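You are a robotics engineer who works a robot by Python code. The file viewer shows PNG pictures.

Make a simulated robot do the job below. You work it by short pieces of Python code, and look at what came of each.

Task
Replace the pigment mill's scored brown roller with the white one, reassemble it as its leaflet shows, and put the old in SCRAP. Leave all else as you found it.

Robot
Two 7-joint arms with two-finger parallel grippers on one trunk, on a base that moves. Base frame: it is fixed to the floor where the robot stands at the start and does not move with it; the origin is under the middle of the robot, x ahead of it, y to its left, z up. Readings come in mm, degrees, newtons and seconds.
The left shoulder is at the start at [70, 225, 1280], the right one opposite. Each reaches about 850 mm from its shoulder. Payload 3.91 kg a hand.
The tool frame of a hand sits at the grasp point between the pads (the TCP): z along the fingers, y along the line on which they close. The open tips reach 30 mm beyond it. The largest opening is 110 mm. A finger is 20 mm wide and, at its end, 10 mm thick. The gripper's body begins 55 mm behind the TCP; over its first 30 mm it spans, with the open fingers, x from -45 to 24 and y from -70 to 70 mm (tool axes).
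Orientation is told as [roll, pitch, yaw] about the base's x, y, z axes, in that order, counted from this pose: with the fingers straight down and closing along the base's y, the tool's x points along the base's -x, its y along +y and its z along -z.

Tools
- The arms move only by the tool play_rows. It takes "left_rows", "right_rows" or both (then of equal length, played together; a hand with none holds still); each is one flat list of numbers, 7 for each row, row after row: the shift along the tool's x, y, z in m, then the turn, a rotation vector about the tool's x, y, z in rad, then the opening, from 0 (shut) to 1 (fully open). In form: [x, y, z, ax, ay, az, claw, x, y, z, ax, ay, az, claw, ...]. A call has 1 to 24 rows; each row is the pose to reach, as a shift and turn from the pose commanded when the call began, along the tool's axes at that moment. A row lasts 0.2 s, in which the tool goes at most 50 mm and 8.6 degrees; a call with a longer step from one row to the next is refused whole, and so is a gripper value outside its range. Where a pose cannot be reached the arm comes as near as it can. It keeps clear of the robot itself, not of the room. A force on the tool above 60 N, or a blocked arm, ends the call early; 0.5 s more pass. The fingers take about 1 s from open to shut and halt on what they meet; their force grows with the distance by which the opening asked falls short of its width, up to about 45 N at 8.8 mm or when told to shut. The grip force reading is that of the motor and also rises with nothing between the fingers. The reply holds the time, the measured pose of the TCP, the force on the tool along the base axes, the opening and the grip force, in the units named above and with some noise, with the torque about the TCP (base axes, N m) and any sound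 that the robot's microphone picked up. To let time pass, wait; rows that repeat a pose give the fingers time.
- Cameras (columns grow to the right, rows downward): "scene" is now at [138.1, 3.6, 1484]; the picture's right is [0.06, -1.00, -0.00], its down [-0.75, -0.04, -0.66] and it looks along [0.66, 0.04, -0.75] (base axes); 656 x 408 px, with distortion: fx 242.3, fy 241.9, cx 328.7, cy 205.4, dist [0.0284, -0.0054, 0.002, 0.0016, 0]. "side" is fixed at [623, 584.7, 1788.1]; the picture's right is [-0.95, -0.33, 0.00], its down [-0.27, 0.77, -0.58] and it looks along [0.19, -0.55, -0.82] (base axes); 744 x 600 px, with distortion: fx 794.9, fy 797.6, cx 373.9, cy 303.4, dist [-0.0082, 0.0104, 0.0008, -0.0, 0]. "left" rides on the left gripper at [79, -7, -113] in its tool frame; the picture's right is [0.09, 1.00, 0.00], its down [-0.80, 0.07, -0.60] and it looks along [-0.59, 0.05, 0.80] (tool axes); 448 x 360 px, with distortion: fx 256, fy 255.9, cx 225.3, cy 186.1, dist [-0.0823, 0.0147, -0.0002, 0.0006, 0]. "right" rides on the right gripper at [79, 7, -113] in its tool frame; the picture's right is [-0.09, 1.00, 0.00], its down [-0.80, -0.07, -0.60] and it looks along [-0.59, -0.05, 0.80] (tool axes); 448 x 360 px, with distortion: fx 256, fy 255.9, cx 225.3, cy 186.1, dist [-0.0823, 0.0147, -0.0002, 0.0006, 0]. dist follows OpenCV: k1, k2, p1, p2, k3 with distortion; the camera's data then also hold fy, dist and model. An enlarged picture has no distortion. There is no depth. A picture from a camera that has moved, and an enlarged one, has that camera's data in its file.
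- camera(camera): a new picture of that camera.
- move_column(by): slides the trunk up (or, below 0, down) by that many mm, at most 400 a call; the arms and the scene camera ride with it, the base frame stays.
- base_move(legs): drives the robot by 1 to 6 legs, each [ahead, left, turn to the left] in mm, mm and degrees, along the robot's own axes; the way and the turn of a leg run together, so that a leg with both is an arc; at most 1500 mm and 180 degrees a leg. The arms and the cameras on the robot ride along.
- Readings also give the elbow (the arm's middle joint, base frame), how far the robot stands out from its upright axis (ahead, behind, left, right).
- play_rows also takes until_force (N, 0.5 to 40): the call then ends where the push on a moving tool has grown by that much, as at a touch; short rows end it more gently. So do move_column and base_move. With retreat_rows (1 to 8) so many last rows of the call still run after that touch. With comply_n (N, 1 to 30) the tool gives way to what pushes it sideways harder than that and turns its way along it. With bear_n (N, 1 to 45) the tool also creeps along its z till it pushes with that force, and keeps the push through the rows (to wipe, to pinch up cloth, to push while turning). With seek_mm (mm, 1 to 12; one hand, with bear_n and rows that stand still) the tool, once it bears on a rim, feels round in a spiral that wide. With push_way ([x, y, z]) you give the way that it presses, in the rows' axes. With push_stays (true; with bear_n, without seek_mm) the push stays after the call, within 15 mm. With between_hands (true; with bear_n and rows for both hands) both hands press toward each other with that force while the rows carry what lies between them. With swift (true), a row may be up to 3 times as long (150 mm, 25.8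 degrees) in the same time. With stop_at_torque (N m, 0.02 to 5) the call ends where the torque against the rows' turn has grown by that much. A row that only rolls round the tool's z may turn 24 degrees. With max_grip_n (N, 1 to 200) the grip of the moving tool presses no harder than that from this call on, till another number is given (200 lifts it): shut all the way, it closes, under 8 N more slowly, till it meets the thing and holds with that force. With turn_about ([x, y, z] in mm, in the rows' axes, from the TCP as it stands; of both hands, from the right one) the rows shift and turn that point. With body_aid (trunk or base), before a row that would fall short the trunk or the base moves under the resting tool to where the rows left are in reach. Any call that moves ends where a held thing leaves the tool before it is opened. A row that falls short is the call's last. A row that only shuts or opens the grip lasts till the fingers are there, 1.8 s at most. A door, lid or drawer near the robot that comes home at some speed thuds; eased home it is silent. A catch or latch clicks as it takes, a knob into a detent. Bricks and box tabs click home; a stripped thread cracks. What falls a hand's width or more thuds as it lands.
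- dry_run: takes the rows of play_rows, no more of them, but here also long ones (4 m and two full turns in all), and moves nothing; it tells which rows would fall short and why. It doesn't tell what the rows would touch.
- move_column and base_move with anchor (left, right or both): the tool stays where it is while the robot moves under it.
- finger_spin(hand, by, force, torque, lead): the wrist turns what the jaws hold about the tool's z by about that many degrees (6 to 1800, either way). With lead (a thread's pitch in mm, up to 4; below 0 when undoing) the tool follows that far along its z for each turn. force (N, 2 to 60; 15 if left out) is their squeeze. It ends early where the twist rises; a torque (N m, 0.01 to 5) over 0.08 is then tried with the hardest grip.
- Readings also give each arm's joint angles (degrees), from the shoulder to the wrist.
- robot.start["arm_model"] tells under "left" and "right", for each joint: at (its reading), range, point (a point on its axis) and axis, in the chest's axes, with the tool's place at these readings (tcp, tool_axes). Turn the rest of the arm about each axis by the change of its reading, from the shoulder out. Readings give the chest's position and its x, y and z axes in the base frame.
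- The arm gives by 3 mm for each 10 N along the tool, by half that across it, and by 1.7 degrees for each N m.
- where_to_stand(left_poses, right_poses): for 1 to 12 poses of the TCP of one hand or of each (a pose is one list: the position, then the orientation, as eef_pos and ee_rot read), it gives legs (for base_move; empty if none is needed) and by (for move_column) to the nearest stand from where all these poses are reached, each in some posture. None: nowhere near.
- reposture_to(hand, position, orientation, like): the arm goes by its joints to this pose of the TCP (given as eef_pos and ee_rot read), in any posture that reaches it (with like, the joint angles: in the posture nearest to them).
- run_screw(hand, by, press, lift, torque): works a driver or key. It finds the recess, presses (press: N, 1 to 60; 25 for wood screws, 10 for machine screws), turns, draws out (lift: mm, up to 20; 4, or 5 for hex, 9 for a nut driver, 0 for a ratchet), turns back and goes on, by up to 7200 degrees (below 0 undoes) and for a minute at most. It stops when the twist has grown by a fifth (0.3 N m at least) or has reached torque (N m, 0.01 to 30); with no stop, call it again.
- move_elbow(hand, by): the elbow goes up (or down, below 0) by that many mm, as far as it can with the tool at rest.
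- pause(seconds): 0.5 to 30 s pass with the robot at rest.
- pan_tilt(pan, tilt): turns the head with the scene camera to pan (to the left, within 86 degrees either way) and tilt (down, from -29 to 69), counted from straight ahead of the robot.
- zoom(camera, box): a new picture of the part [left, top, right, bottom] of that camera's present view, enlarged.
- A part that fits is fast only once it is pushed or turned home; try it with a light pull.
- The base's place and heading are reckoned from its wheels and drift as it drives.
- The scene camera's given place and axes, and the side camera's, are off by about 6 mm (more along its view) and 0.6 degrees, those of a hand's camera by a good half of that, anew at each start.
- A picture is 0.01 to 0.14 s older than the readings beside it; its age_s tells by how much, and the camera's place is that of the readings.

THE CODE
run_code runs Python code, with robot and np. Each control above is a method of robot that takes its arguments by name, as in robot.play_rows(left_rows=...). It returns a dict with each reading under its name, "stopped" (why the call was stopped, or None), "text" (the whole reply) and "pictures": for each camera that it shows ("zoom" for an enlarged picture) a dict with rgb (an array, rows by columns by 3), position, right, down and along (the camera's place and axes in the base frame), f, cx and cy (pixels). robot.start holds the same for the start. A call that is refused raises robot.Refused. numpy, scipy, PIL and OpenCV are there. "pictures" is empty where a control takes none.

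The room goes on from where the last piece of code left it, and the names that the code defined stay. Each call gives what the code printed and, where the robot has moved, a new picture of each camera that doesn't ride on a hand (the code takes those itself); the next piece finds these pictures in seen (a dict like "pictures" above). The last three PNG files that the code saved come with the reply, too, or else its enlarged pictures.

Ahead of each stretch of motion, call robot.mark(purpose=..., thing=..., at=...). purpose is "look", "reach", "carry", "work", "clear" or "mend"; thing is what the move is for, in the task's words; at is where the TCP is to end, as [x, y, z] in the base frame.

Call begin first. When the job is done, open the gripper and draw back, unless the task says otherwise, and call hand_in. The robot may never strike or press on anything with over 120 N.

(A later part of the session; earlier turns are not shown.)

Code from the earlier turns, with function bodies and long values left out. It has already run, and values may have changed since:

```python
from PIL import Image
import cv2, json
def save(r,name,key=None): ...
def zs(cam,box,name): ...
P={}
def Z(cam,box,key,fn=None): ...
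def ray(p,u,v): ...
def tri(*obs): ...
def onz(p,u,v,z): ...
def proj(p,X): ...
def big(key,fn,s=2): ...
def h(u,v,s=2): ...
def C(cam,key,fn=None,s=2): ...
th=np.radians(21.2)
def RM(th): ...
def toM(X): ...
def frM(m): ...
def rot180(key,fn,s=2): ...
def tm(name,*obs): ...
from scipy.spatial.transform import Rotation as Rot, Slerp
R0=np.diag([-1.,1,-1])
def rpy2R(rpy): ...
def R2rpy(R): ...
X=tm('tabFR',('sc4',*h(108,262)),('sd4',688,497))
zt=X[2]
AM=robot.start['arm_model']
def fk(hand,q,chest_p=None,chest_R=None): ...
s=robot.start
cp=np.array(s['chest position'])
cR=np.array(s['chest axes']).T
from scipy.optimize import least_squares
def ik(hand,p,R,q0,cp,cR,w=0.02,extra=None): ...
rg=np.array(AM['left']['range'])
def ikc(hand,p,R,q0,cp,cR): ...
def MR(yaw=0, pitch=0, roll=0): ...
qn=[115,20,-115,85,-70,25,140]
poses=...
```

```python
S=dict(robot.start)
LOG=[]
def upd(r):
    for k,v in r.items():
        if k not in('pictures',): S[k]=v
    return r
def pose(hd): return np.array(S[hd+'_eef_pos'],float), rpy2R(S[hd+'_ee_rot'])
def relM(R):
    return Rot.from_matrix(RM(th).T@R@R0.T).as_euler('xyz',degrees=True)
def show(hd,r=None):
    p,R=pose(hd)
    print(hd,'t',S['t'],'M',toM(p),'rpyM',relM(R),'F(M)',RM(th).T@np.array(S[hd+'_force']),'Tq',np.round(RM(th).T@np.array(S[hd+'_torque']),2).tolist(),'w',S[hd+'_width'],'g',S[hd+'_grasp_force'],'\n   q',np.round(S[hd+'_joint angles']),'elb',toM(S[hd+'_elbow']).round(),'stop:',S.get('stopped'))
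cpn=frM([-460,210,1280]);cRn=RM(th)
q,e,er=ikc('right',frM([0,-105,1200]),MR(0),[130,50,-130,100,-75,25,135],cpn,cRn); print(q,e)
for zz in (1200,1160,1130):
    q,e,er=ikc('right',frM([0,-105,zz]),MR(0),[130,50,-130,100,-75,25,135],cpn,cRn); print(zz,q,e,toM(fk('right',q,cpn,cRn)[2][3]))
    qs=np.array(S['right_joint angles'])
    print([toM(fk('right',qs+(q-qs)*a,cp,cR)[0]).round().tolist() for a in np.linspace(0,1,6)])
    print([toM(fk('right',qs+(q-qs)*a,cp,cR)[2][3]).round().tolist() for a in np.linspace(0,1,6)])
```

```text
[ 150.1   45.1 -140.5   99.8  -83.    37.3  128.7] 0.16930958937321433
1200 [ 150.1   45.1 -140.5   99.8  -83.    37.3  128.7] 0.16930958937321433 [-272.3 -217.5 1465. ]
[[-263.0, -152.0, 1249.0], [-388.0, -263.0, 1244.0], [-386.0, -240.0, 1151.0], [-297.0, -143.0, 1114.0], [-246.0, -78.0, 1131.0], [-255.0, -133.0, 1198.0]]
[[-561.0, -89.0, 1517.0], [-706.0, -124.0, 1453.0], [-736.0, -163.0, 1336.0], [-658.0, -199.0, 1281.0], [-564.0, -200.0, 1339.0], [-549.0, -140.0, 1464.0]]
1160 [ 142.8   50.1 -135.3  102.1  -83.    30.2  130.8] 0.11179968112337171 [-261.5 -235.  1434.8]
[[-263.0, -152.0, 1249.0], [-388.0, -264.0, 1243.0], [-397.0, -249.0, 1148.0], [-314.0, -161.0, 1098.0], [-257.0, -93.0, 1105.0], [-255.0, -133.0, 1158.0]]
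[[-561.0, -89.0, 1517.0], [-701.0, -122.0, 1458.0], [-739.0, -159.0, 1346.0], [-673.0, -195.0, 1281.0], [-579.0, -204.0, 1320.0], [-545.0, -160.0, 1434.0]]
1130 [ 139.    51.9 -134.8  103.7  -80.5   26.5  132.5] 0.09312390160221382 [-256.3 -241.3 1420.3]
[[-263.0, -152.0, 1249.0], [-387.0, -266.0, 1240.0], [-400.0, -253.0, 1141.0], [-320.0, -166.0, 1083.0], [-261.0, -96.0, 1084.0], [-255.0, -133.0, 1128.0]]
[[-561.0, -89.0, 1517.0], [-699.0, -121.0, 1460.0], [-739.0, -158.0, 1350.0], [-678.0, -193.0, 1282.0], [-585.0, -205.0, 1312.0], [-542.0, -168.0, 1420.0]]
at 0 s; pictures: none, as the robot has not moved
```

```python
poses=[([0,105,1022],0,0),([0,105,1022],180,0),([0,105,1130],0,0),([0,75,1005],0,0),([0,420,995],0,0),([0,420,995],180,0),([0,420,1130],0,0),([220,290,953],0,0),([220,290,1130],0,0),([220,210,882],0,0),
 ([0,-105,1022],0,0),([0,-105,1130],0,0),([80,75,1030],90,0),([-80,-75,1030],90,0),([-80,75,1030],90,0),([30,-280,953],0,0),([30,-190,882],0,0),([-112,-240,900],90,0),([92,149,924],0,15),([-80,149,925],0,0),([-80,149,925],180,0),([0,250,890],90,0)]
qf=[-30,130,20,105,-60,25,140]
for (su,sv,hd_,cz) in [(-480,200,35,1280),(-490,210,45,1280),(-520,210,50,1280)]:
  cpn=frM([su,sv,cz]);cRn=RM(th+np.radians(hd_)); print('stance',su,sv,hd_,cz)
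  for m,yaw,pt in poses:
    q0=np.array(qf,float); q0[6]-=yaw
    q,e,er=ikc('right',frM(m),MR(yaw,pt),q0,cpn,cRn)
    pp=fk('right',q,cpn,cRn)[2]
    print(' ',m,yaw,q.round(),round(e,1),'margin',np.minimum(q-rg[:,0],rg[:,1]-q).min().round(),'elbow',toM(pp[3]).round())
```

```text
stance -480 200 35 1280
  [0, 105, 1022] 0 [-14. 117.   1. 129. -63.  12. 171.] 0.2 margin 1.0 elbow [-103. -135. 1409.]
  [0, 105, 1022] 180 [-14. 121.  -1. 129. -59.  13.  -8.] 0.1 margin 15.0 elbow [-105. -126. 1425.]
  [0, 105, 1130] 0 [  3. 126.   2. 129. -69.  31. 170.] 0.2 margin 2.0 elbow [-153. -139. 1460.]
  [0, 75, 1005] 0 [ -6. 115. -11. 129. -61.   9. 165.] 0.2 margin 7.0 elbow [-116. -153. 1401.]
  [0, 420, 995] 0 [-65. 146.  56.  93. -63.  23. 171.] 84.4 margin 1.0 elbow [ -15.   64. 1380.]
  [0, 420, 995] 180 [-65. 146.  56. 104. -58.  14.  14.] 54.2 margin 1.0 elbow [ -15.   64. 1380.]
  [0, 420, 1130] 0 [-65. 146.  74.  88. -83.  25. 171.] 55.5 margin 1.0 elbow [ -17.   65. 1386.]
  [220, 290, 953] 0 [-65. 146.  30.  76. -44.  28. 169.] 43.2 margin 1.0 elbow [ -13.   59. 1374.]
  [220, 290, 1130] 0 [-64. 146.  58.  59. -83.  26. 146.] 19.0 margin 1.0 elbow [ -16.   64. 1384.]
  [220, 210, 882] 0 [-65. 146.  14.  78. -29.  28. 171.] 48.1 margin 1.0 elbow [ -11.   55. 1370.]
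  [0, -105, 1022] 0 [ 37. 128. -63. 122. -59.  15. 131.] 0.1 margin 19.0 elbow [-236. -205. 1421.]
  [0, -105, 1130] 0 [ 36. 140. -48. 122. -68.  32. 129.] 0.1 margin 7.0 elbow [-276. -182. 1466.]
  [80, 75, 1030] 90 [-18. 122.  -1. 113. -58.  20.  69.] 0.0 margin 25.0 elbow [ -97. -116. 1425.]
  [-80, -75, 1030] 90 [ 49. 137. -70. 140. -62.  11.  46.] 0.2 margin 4.0 elbow [-299. -212. 1421.]
  [-80, 75, 1030] 90 [ 38. 101. -39. 143. -83.   6.  81.] 7.9 margin 1.0 elbow [-141. -199. 1327.]
  [30, -280, 953] 0 [ 25. 120. -81.  90. -37.  27. 111.] 0.0 margin 27.0 elbow [-187. -198. 1403.]
  [30, -190, 882] 0 [-12. 117. -60.  99. -16.  18. 134.] 0.0 margin 30.0 elbow [-113. -151. 1399.]
  [-112, -240, 900] 90 [-11. 125. -89. 114.  10.  11.  38.] 0.0 margin 22.0 elbow [-126. -139. 1435.]
  [92, 149, 924] 0 [-65. 131.  29.  89. -55.  31. 159.] 0.2 margin 1.0 elbow [ -15.  -19. 1352.]
  [-80, 149, 925] 0 [-65. 101.  39. 133. -64. -12. 171.] 18.0 margin 1.0 elbow [ -73. -145. 1297.]
  [-80, 149, 925] 180 [-51. 124.  19. 134. -49.  -8.   7.] 0.1 margin 10.0 elbow [ -39.  -63. 1378.]
  [0, 250, 890] 90 [-65. 146.  28. 110. -39.   6. 102.] 2.8 margin 1.0 elbow [ -12.   59. 1373.]
stance -490 210 45 1280
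  [0, 105, 1022] 0 [ 24. 120. -40. 133. -62.  11. 164.] 0.2 margin 8.0 elbow [-127. -121. 1413.]
  [0, 105, 1022] 180 [ 20. 122. -39. 133. -59.  12. -15.] 0.1 margin 11.0 elbow [-127. -113. 1426.]
  [0, 105, 1130] 0 [ 29. 131. -27. 133. -71.  31. 163.] 0.2 margin 9.0 elbow [-178. -122. 1455.]
  [0, 75, 1005] 0 [ 32. 120. -53. 132. -61.   8. 158.] 0.1 margin 12.0 elbow [-141. -135. 1405.]
  [0, 420, 995] 0 [-65. 143.  51.  88. -69.  26. 171.] 59.5 margin 1.0 elbow [  -3.  140. 1375.]
  [0, 420, 995] 180 [-65. 146.  49.  98. -62.  17.  16.] 0.3 margin 1.0 elbow [  -8.  156. 1380.]
  [0, 420, 1130] 0 [-56. 146.  58.  84. -83.  33. 171.] 40.0 margin 1.0 elbow [ -21.  144. 1416.]
  [220, 290, 953] 0 [-65. 143.  18.  69. -40.  37. 171.] 3.5 margin 1.0 elbow [  -0.  135. 1367.]
  [220, 290, 1130] 0 [-48. 144.  22.  66. -67.  46. 154.] 0.2 margin 3.0 elbow [ -28.  118. 1434.]
  [220, 210, 882] 0 [-65. 136.   7.  76. -27.  30. 171.] 16.5 margin 1.0 elbow [   6.   95. 1355.]
  [0, -105, 1022] 0 [ 48. 139. -81. 119. -58.  17. 123.] 0.1 margin 8.0 elbow [-248. -164. 1424.]
  [0, -105, 1130] 0 [ 51. 146. -63. 118. -76.  28. 118.] 0.3 margin 1.0 elbow [-284. -159. 1437.]
  [80, 75, 1030] 90 [ 12. 122. -35. 116. -57.  19.  63.] 0.0 margin 25.0 elbow [-112.  -97. 1429.]
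  [-80, -75, 1030] 90 [ 78. 146. -85. 134. -83.   6.  33.] 9.0 margin 1.0 elbow [-319. -197. 1332.]
  [-80, 75, 1030] 90 [ 72. 120. -75. 143. -83.   6.  70.] 16.7 margin 1.0 elbow [-183. -182. 1326.]
  [30, -280, 953] 0 [-10. 121. -97.  86.  19.  35. 142.] 0.0 margin 26.0 elbow [ -82.  -78. 1416.]
  [30, -190, 882] 0 [-13. 118. -81.  96.   5.  21. 141.] 0.0 margin 29.0 elbow [ -70.  -75. 1399.]
  [-112, -240, 900] 90 [-36. 116. -95. 105.  41.   9.  50.] 0.0 margin 30.0 elbow [ -43.  -54. 1373.]
  [92, 149, 924] 0 [-49. 116.  12.  94. -55.  28. 156.] 0.1 margin 16.0 elbow [ -15.  -11. 1355.]
  [-80, 149, 925] 0 [-47.  76.  28. 136. -83. -21. 171.] 0.8 margin 1.0 elbow [-103. -135. 1224.]
  [-80, 149, 925] 180 [-10. 106. -23. 138. -55. -13.  -3.] 0.1 margin 6.0 elbow [ -58.  -86. 1352.]
  [0, 250, 890] 90 [-58. 129.  19. 115. -42.   1.  97.] 0.2 margin 8.0 elbow [  -1.   59. 1368.]
stance -520 210 50 1280
  [0, 105, 1022] 0 [ 33. 122. -52. 128. -62.  12. 159.] 0.1 margin 13.0 elbow [-151. -106. 1411.]
  [0, 105, 1022] 180 [ 29. 124. -51. 128. -59.  13. -21.] 0.1 margin 16.0 elbow [-152.  -99. 1423.]
  [0, 105, 1130] 0 [ 34. 134. -37. 128. -71.  31. 158.] 0.1 margin 13.0 elbow [-199. -104. 1456.]
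  [0, 75, 1005] 0 [ 39. 124. -63. 127. -60.  10. 153.] 0.1 margin 17.0 elbow [-165. -119. 1404.]
  [0, 420, 995] 0 [-65. 133.  51.  89. -70.  22. 171.] 45.8 margin 1.0 elbow [ -18.  136. 1362.]
  [0, 420, 995] 180 [-57. 142.  37.  99. -55.  20.  15.] 0.2 margin 5.0 elbow [ -36.  167. 1400.]
  [0, 420, 1130] 0 [-52. 140.  52.  85. -83.  33. 171.] 31.9 margin 1.0 elbow [ -42.  150. 1418.]
  [220, 290, 953] 0 [-65. 139.  11.  64. -36.  41. 171.] 0.9 margin 1.0 elbow [ -20.  158. 1361.]
  [220, 290, 1130] 0 [-47. 142.  13.  61. -65.  50. 151.] 0.1 margin 5.0 elbow [ -47.  142. 1430.]
  [220, 210, 882] 0 [-65. 132.   2.  71. -24.  33. 171.] 15.0 margin 1.0 elbow [ -14.  117. 1348.]
  [0, -105, 1022] 0 [ 48. 140. -85. 113. -56.  19. 120.] 0.1 margin 7.0 elbow [-252. -142. 1427.]
  [0, -105, 1130] 0 [ 53. 146. -68. 111. -78.  27. 114.] 0.3 margin 1.0 elbow [-287. -146. 1428.]
  [80, 75, 1030] 90 [ 18. 123. -46. 111. -57.  21.  59.] 0.0 margin 24.0 elbow [-130.  -78. 1428.]
  [-80, -75, 1030] 90 [ 77. 146. -87. 126. -83.   7.  31.] 15.8 margin 1.0 elbow [-314. -180. 1335.]
  [-80, 75, 1030] 90 [ 67. 130. -74. 143. -77.   7.  66.] 1.6 margin 1.0 elbow [-225. -164. 1354.]
  [30, -280, 953] 0 [   6.  118. -109.   78.   13.   39.  140.] 0.0 margin 29.0 elbow [-109.  -76. 1403.]
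  [30, -190, 882] 0 [ -5. 115. -91.  89.   7.  25. 142.] 0.0 margin 30.0 elbow [ -86.  -59. 1387.]
  [-112, -240, 900] 90 [ -36.  111. -100.   99.   46.   11.   56.] 0.0 margin 30.0 elbow [ -55.  -31. 1355.]
  [92, 149, 924] 0 [-43. 112.   3.  88. -57.  30. 151.] 0.1 margin 21.0 elbow [ -36.    6. 1350.]
  [-80, 149, 925] 0 [ 40. 105. -71. 135. -60. -12. 169.] 0.2 margin 3.0 elbow [-102.  -99. 1331.]
  [-80, 149, 925] 180 [ 19. 108. -54. 136. -54. -10.  -9.] 0.1 margin 8.0 elbow [ -94.  -82. 1357.]
  [0, 250, 890] 90 [-51. 122.  10. 113. -41.   2.  92.] 0.1 margin 15.0 elbow [ -24.   60. 1368.]
at 0 s; pictures: none, as the robot has not moved
```

```python
poses=[([0,105,1022],180,0),([0,105,1120],180,0),([250,255,953],270,0),([160,255,882],270,0),
 ([0,-105,1022],180,0),([0,-105,1120],180,0),([80,75,1030],180,0),([-80,-75,1030],180,0),([-80,-75,1070],180,0),([-80,75,1030],180,0),([-80,75,1070],180,0),([30,-280,953],180,0),([30,-190,882],180,0),([-112,-240,900],270,0),([90,149,924],180,12),([-80,149,925],180,0),([0,295,890],270,0)]
res=[]
for su in (-490,-530,-560):
 for sv in (150,200):
  for hd_ in (35,45):
   for cz in (1280,):
    cpn=frM([su,sv,cz]);cRn=RM(th+np.radians(hd_)); ms=[]
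    for m,yaw,pt in poses:
        q0=np.array(qf,float); q0[6]-=yaw
        q,e,er=ikc('right',frM(m),MR(yaw,pt),q0,cpn,cRn)
        ms.append(int(np.minimum(q-rg[:,0],rg[:,1]-q).min()-(e if e>0.6 else 0)))
    print(su,sv,hd_,cz,min(ms),ms)
```

```text
-490 150 35 1280 -65 [19, 17, -65, -64, 19, 12, 22, 1, 1, 1, 0, 27, 29, 20, 1, 7, -51]
-490 150 45 1280 -20 [12, 11, -20, -19, 11, 1, 25, 0, -1, -14, -19, 19, 28, 24, 12, 8, -6]
-490 200 35 1280 -44 [16, 16, -44, -41, 20, 9, 24, 6, 5, 0, -4, 27, 29, 21, 5, 11, -24]
-490 200 45 1280 -21 [11, 10, -3, -1, 8, 1, 25, -5, -13, -16, -21, 26, 28, 29, 20, 6, 1]
-530 150 35 1280 -83 [22, 15, -83, -78, 25, 14, 20, 9, 8, 9, 8, 29, 32, 22, -3, 8, -54]
-530 150 45 1280 -40 [20, 17, -40, -34, 16, 6, 25, 7, 3, 3, 2, 24, 29, 23, 8, 15, -8]
-530 200 35 1280 -64 [25, 17, -64, -56, 23, 12, 23, 13, 12, 7, 6, 29, 32, 23, 1, 16, -27]
-530 200 45 1280 -24 [19, 16, -24, -17, 14, 4, 26, 3, 1, 2, 1, 27, 30, 28, 13, 12, 1]
-560 150 35 1280 -98 [20, 14, -98, -89, 26, 15, 17, 15, 14, 15, 14, 29, 36, 24, -15, 8, -58]
-560 150 45 1280 -56 [26, 17, -56, -47, 20, 9, 25, 12, 7, 9, 8, 27, 30, 23, 4, 20, -11]
-560 200 35 1280 -79 [24, 16, -79, -69, 25, 14, 22, 19, 15, 13, 12, 31, 36, 25, 0, 15, -32]
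-560 200 45 1280 -41 [25, 16, -41, -30, 18, 7, 26, 7, 3, 8, 7, 30, 33, 27, 9, 18, 1]
at 0 s; pictures: none, as the robot has not moved
```

```python
poses=[([0,105,1022],180,0),([0,105,1120],180,0),([120,-245,953],270,0),([120,-245,1120],270,0),([-105,-245,900],270,0),([-135,255,882],270,0),
 ([0,-105,1120],180,0),([80,75,1030],180,0),([-80,-75,1030],180,0),([-80,-75,1080],180,0),([-80,75,1030],180,0),([-80,75,1080],180,0),([90,149,924],180,12),([-80,149,925],180,0),([0,240,890],270,0)]
res=[]
for su in (-500,-540,-580):
 for sv in (200,260,320):
  for hd_ in (20,30,40):
   for cz in (1280,):
    cpn=frM([su,sv,cz]);cRn=RM(th+np.radians(hd_)); ms=[]
    for m,yaw,pt in poses:
        q0=np.array(qf,float); q0[6]-=yaw
        q,e,er=ikc('right',frM(m),MR(yaw,pt),q0,cpn,cRn)
        ms.append(int(np.minimum(q-rg[:,0],rg[:,1]-q).min()-(e if e>0.6 else 0)))
    res.append((min(ms),su,sv,hd_,cz,ms))
for r_ in sorted(res,reverse=True)[:10]: print(r_)
```

```text
(2, -540, 260, 40, 1280, [24, 16, 29, 22, 30, 4, 8, 26, 7, 2, 8, 7, 11, 15, 8])
(1, -500, 320, 30, 1280, [21, 17, 14, 21, 29, 1, 11, 26, 12, 6, 6, 5, 8, 12, 6])
(1, -540, 200, 40, 1280, [24, 17, 29, 16, 24, 1, 9, 25, 11, 6, 6, 5, 5, 16, 1])
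(1, -580, 200, 40, 1280, [26, 17, 20, 21, 26, 1, 13, 24, 16, 11, 15, 14, 1, 23, 1])
(0, -540, 320, 40, 1280, [24, 13, 0, 29, 37, 12, 9, 26, 6, 1, 11, 8, 17, 15, 18])
(0, -580, 260, 40, 1280, [26, 16, 0, 29, 31, 5, 13, 26, 13, 8, 16, 15, 4, 22, 6])
(-2, -500, 260, 40, 1280, [15, 14, 29, 16, 30, 1, 3, 25, 1, 1, 0, -2, 18, 8, 10])
(-3, -540, 260, 30, 1280, [25, 17, 8, 18, 26, -3, 15, 23, 19, 13, 12, 11, 1, 20, 1])
(-5, -500, 320, 40, 1280, [17, 11, 29, 25, 29, 6, 3, 24, 0, -5, 4, 3, 27, 8, 22])
(-7, -500, 200, 40, 1280, [15, 15, 29, 12, 24, -7, 5, 25, 5, 1, -2, -7, 10, 10, 2])
at 0 s; pictures: none, as the robot has not moved
```

```python
def arc_leg(target_xy,target_head):
    x,y,hd=S['robot x, y, heading']; d=RM(np.radians(hd))[:2,:2].T@(np.array(target_xy[:2])-[x,y]); t=np.radians(target_head-hd)
    if abs(t)<1e-3: return [d[0],d[1],0]
    V=np.array([[np.sin(t),-(1-np.cos(t))],[1-np.cos(t),np.sin(t)]])/t
    a=np.linalg.solve(V,d); return [float(a[0]),float(a[1]),float(np.degrees(t))]
leg=arc_leg(frM([-555,260,0]),21.2+38); print(leg)
robot.mark(purpose='reach',thing='pigment mill',at=[float(v) for v in frM([20,284,1246])])
r=upd(robot.base_move(legs=[leg])); print(r['text'])
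robot.mark(purpose='look',thing='pigment mill',at=[float(v) for v in S['right_eef_pos']])
r=upd(robot.pan_tilt(pan=-60,tilt=42)); 
show('right');show('left');print(toM(list(S['robot x, y, heading'][:2])+[0]),S['robot x, y, heading'])
```

```text
[10.823341451753262, -76.04472305367888, 59.5]
t: 3.2
left_eef_pos: [181.3, 472.8, 1193.7]
left_ee_rot: [0.2, 0.1, 59.1]
left_force: [-0.3, 0.7, -0.2]
left_torque: [-0.01, -0.01, 0.0]
left_width: 109.7
left_grasp_force: 0.0
left_joint angles: [131.3, 24.9, -119.4, 86.0, -83.8, 37.2, 143.4]
left_elbow: [-97.2, 361.9, 1455.1]
right_eef_pos: [575.5, 174.0, 1246.3]
right_ee_rot: [0.0, 0.1, 59.1]
right_force: [0.0, 0.0, 0.5]
right_torque: [0.0, -0.02, 0.02]
right_width: 109.9
right_grasp_force: 0.1
right_joint angles: [-17.6, 146.3, 22.5, 96.3, -74.8, 51.2, 124.4]
right_elbow: [456.2, -114.2, 1516.8]
trunk travel left (down, up): [-775.0, 165.0]
robot x, y, heading: [46.3, -57.5, 59.3]
stands out: [576.0, 265.0, 414.0, 464.0]
chest position: [49.1, -54.0, 1279.5]
chest axes: [[0.5123, 0.8588, -0.0036], [-0.8588, 0.5123, 0.0009], [0.0026, 0.0026, 1.0]]
head pan, tilt: [3.2, 48.6]
right t 4.9 M [  23.4  282.6 1247.1] rpyM [-0.   0.1 37.9] F(M) [-0.4  0.4  0.2] Tq [-0.02, 0.02, 0.01] w 109.9 g 0.0 
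   q [-18. 146.  22.  96. -75.  51. 124.] elb [-191.   58. 1517.] stop: None
left t 4.9 M [-235.9  704.9 1194.7] rpyM [ 0.2  0.1 37.9] F(M) [-0.6  0.1 -0.2] Tq [-0.02, -0.02, 0.02] w 109.7 g 0.0 
   q [ 131.   25. -119.   86.  -84.   37.  143.] elb [-534.  702. 1455.] stop: None
[-552.3  259.5    0. ] [46.3, -57.5, 59.3]
at 5 s; pictures: scene, side
```

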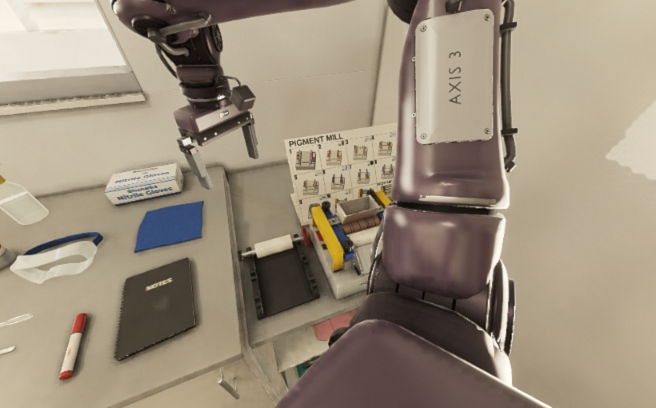

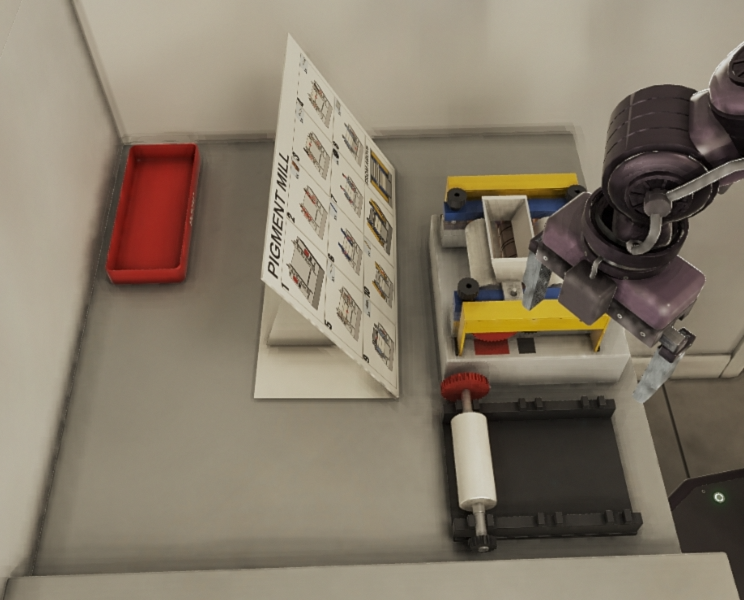

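```python
H='right'
def plan(wps,w_end=None,vmax=45.,amax=7.5,blend=25.,v0=None,v1=8.,acc=14.,start=None,wspan=(0,0.8)):
    """wps: list of (p_base,R). Rounded corners, eased ends. Returns list of (p,R,width)."""
    p0,Rs=start if start is not None else pose(H)
    Ps=[np.array(p0,float)]+[np.array(w[0],float) for w in wps]; Rl=[Rs]+[w[1] for w in wps]
    n=len(Ps)-1
    sl=Slerp(np.arange(n+1),Rot.from_matrix(np.array(Rl)))
    L=[max(np.linalg.norm(Ps[i+1]-Ps[i]),1e-6) for i in range(n)]
    ts=np.linspace(0,n,400*n+1)
    def lin(t):
        i=min(int(t),n-1); return Ps[i]+(Ps[i+1]-Ps[i])*(t-i)
    pts=np.array([lin(t) for t in ts])
    for k in range(1,n):
        b=blend[k-1] if isinstance(blend,(list,tuple)) else blend
        if b<=0: continue
        a0=min(b/L[k-1],0.49);a1=min(b/L[k],0.49)
        A,B,Cc=lin(k-a0),Ps[k],lin(k+a1)
        idx=np.where((ts>=k-a0)&(ts<=k+a1))[0]
        for j in idx:
            t=ts[j]; s=0.5*(t-(k-a0))/a0 if t<=k else 0.5+0.5*(t-k)/a1
            pts[j]=(1-s)**2*A+2*s*(1-s)*B+s*s*Cc
    rots=sl(ts)
    dp=np.linalg.norm(np.diff(pts,axis=0),axis=1); da=np.degrees((rots[1:]*rots[:-1].inv()).magnitude())
    ds=np.maximum(dp,da*vmax/amax); s=np.r_[0,np.cumsum(ds+1e-9)]; tot=s[-1]
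    v0=v0 or min(vmax,12.)
    sg=np.linspace(0,tot,2000); v=np.minimum(vmax,np.minimum(np.sqrt(v0**2+2*acc*sg),np.sqrt(v1**2*0.5+2*acc*0.6*(tot-sg))))
    tt=np.r_[0,np.cumsum(np.diff(sg)/(0.5*(v[1:]+v[:-1])))]; N=max(1,int(np.ceil(tt[-1])))
    out=[]
    w0=CMDW[0]; w1=w0 if w_end is None else w_end
    for i in range(1,N+1):
        si=np.interp(tt[-1]*i/N,tt,sg); tj=np.interp(si,s,ts)
        p=np.array([np.interp(si,s,pts[:,c]) for c in range(3)])
        f=np.clip((si/tot-wspan[0])/(wspan[1]-wspan[0]),0,1)
        out.append((p,sl([min(tj,n)]).as_matrix()[0],w0+(w1-w0)*f))
    return out
CMDW=[110.]
def torows(seq,ref):
    p0,Rr=ref; rows=[]
    for p,R,w in seq:
        rows+=list(Rr.T@(p-p0)/1000)+list(Rot.from_matrix(Rr.T@R).as_rotvec())+[float(np.clip(w/110,0,1))]
    return [float(x) for x in rows]
def run(seq,dry=False,**kw):
    ref=pose(H)
    if dry:
        k=max(1,int(np.ceil(len(seq)/24))); sub=seq[::-1][::k][::-1]
        r=robot.dry_run(**{H+'_rows':torows(sub,ref)}); print(r['text']); return r
    nch=int(np.ceil(len(seq)/24)); sz=int(np.ceil(len(seq)/nch))
    for i in range(0,len(seq),sz):
        ch=seq[i:i+sz]
        r=upd(robot.play_rows(**{H+'_rows':torows(ch,ref)},**kw)); CMDW[0]=ch[-1][2]
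        ex=[l for l in r['text'].split('\n') if not l.startswith(('t:','left_','right_','trunk','robot x','stands','chest','head'))]
        if ex: print('NOTE',ex)
        if r['stopped']: print('STOPPED',r['stopped']); break
        ref=(ch[-1][0],ch[-1][1])
    return r
def W(m,yaw=180,pitch=0,roll=0): return (frM(m),MR(yaw,pitch,roll))
def mark(purpose,thing,m): robot.mark(purpose=purpose,thing=thing,at=[round(float(v),1) for v in frM(m)])
r=robot.camera(camera='right'); print(r['text']); P['r2']=r['pictures']['right']; big('r2','z1.png')
seq=plan([W([0,190,1150],110),W([-3,105,1085],180)],w_end=46,blend=60); print(len(seq)); run(seq,dry=True);
```

```text
taken
22
every row is in reach
at 5 s; pictures: scene, side, z1.png
```

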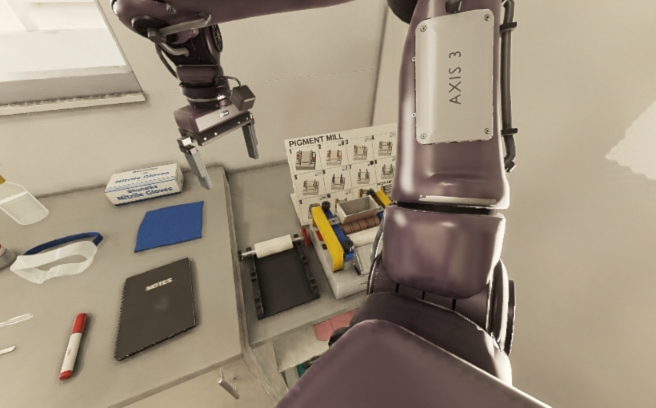

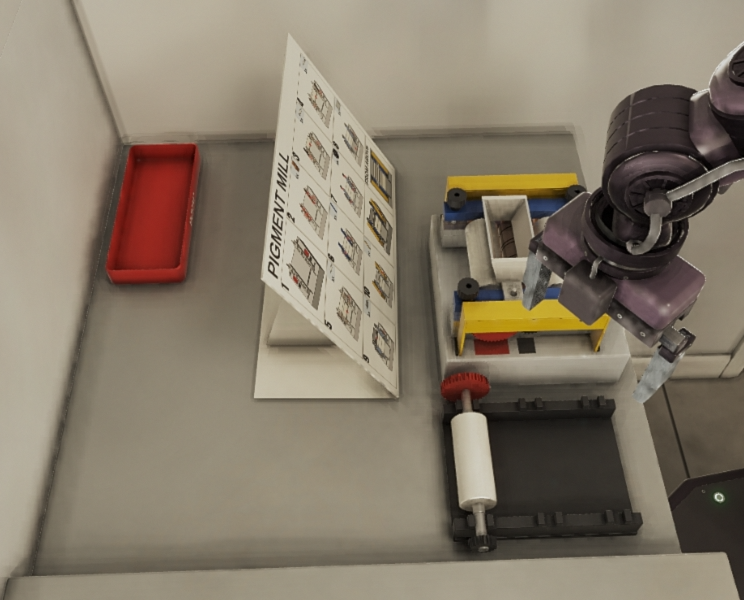

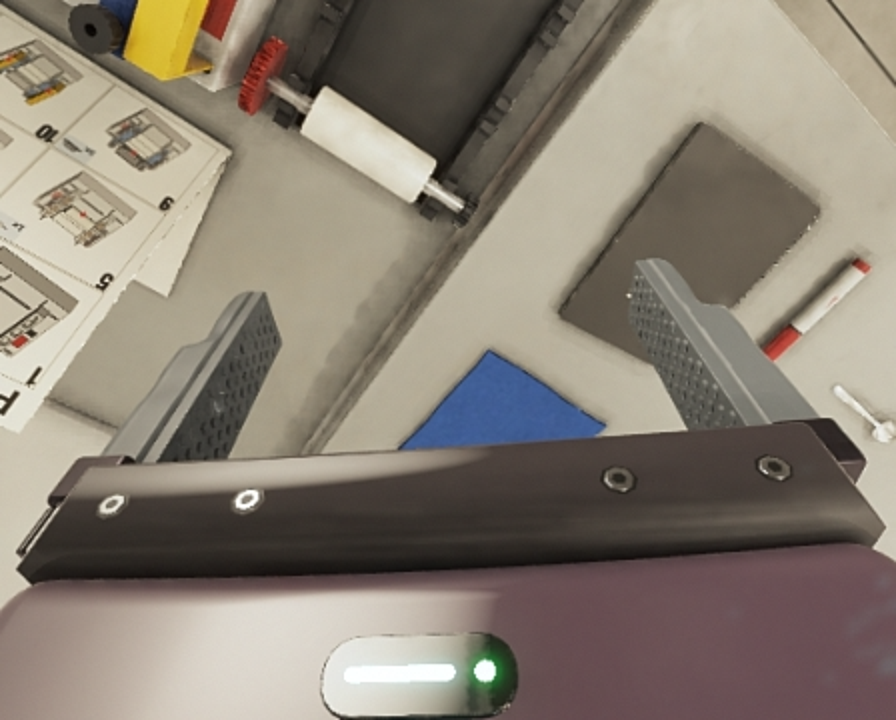

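```python
POSE={}
def CH(key,fn=None,s=2,box=None):
    if box is None:
        r=robot.camera(camera='right'); P[key]=r['pictures']['right']
    else:
        r=robot.zoom(camera='right',box=box); P[key]=r['pictures']['zoom']
    POSE[key]=pose(H)
    if fn: big(key,fn,s)
def ov(key,ptsM,fn,s=2,col=(0,255,0),lines=()):
    im=Image.fromarray(P[key]['rgb']); im=np.array(im.resize((im.width*s,im.height*s),Image.BICUBIC))
    f=lambda m:(proj(key,frM(m))+0.5)*s-0.5
    for m in ptsM:
        u,v=f(m)
        if abs(u)<1e4 and abs(v)<1e4: cv2.drawMarker(im,(int(round(u)),int(round(v))),col,cv2.MARKER_CROSS,9,1)
    for a,b in lines:
        pp=np.array([f(np.array(a)+(np.array(b)-np.array(a))*t) for t in np.linspace(0,1,12)])
        cv2.polylines(im,[np.round(pp*16).astype(np.int32)],False,col,1,cv2.LINE_AA,4)
    Image.fromarray(im).save(fn)
KN={'BL':(80.5,75.3),'FL':(-80.5,75.3),'BR':(80.5,-75.3),'FR':(-80.5,-75.3)}
base_pts=[[a,b,1011] for a,b in KN.values()]+[[su*88.5,sv*vv,1001] for su in(1,-1) for sv in(1,-1) for vv in(92,118.5)]+[[22.6,75.3,998.4],[22.6,-75.3,998.4]]+[[uu,sv*53.8,1029.3] for uu in(51.2,-6.3) for sv in(1,-1)]
mark('reach','left yellow guard',[-3,105,1085])
run(seq); show(H)
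CH('r3'); ov('r3',base_pts,'z1.png',s=3)
print({k:v for k,v in P['r3'].items() if k!='rgb'})
```

```text
NOTE ["right joints allow a turn about the tool's z of: [200.0, -150.0]"]
right t 10.3 M [  -3.3  106.3 1085. ] rpyM [   0.2   -0.2 -179.9] F(M) [ 0.3 -0.6 -0.3] Tq [-0.0, -0.01, 0.02] w 46.0 g 0.1 
   q [  6. 132. -23. 120. -55.  29. -24.] elb [-223.  -57. 1477.] stop: None
{'position': array([ 690. ,   20.2, 1197.6]), 'right': array([ 0.3, -1. ,  0. ]), 'down': array([-0.8, -0.2,  0.6]), 'along': array([-0.6, -0.2, -0.8]), 'f': 256.0, 'cx': 225.3, 'cy': 186.1, 'fy': 255.9, 'dist': array([-0.1,  0. , -0. ,  0. ,  0. ]), 'model': 'radial', 'age_s': 0.045}
at 10 s; pictures: scene, side, z1.png
```

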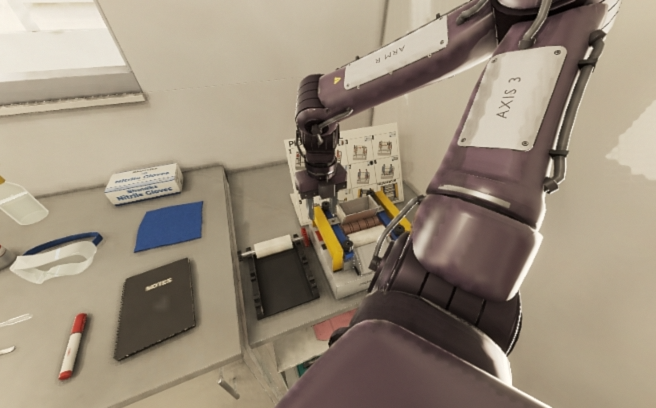

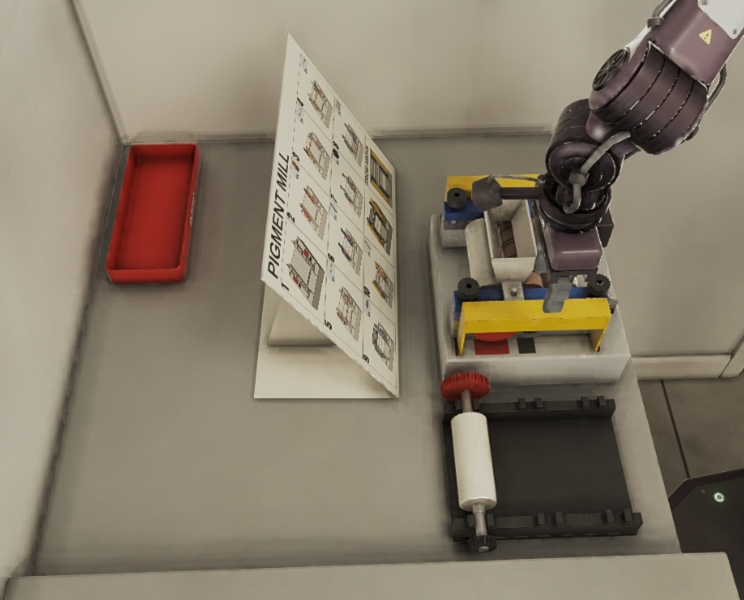

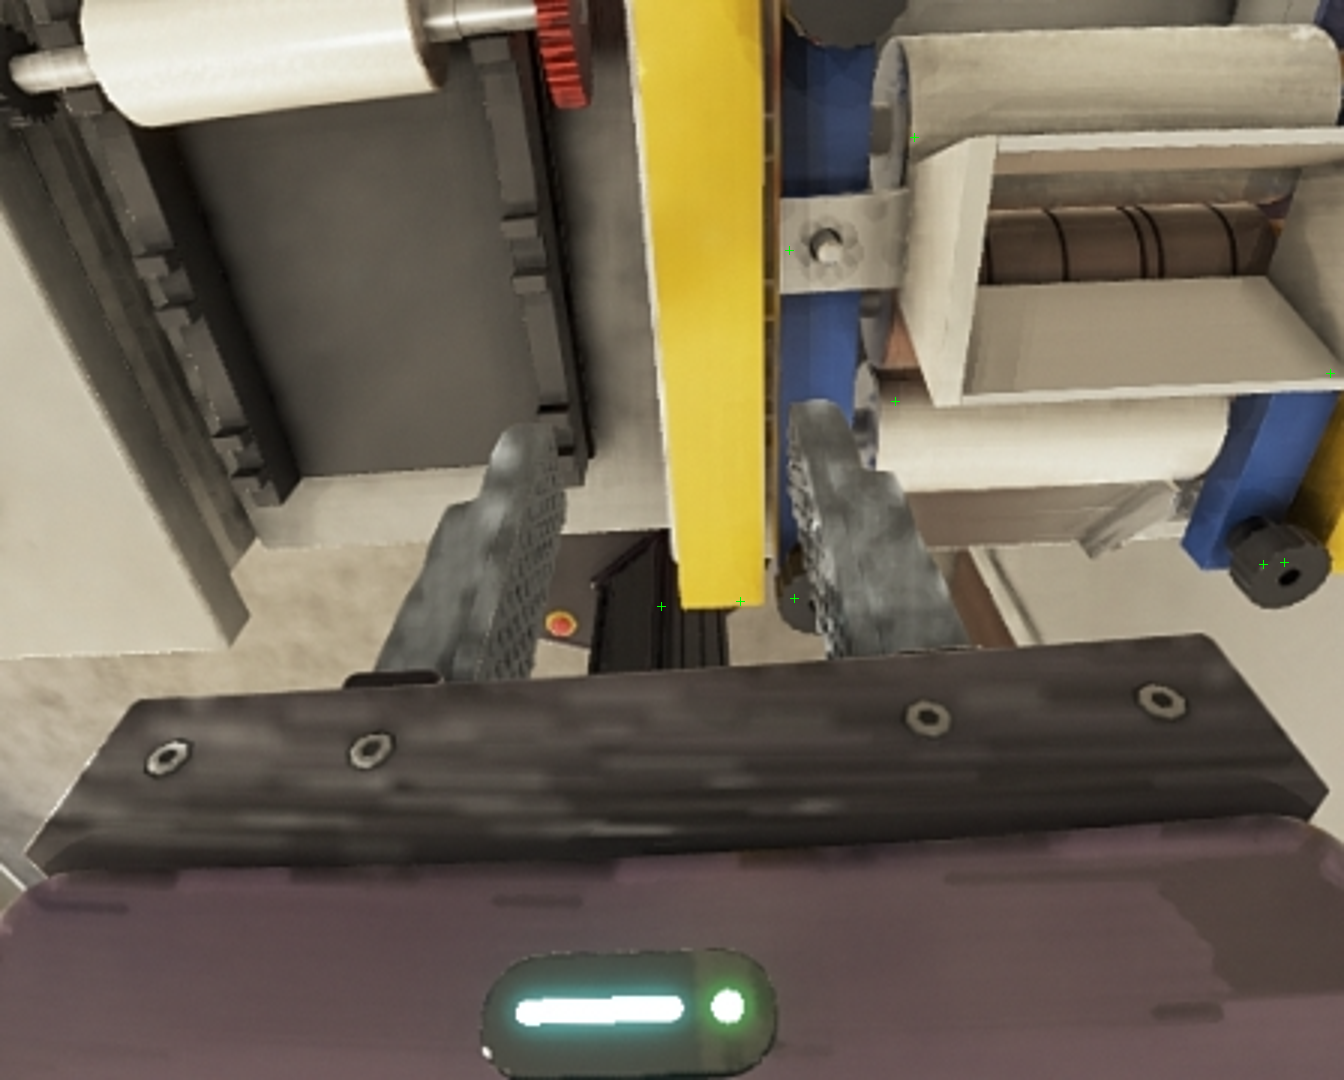

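```python
CH('r3a','z1.png',3,[245,20,375,150]); CH('r3b','z2.png',3,[140,115,320,230]); CH('r3c','z3.png',3,[340,110,448,215])
```

```text
at 10 s; pictures: z1.png, z2.png, z3.png
```

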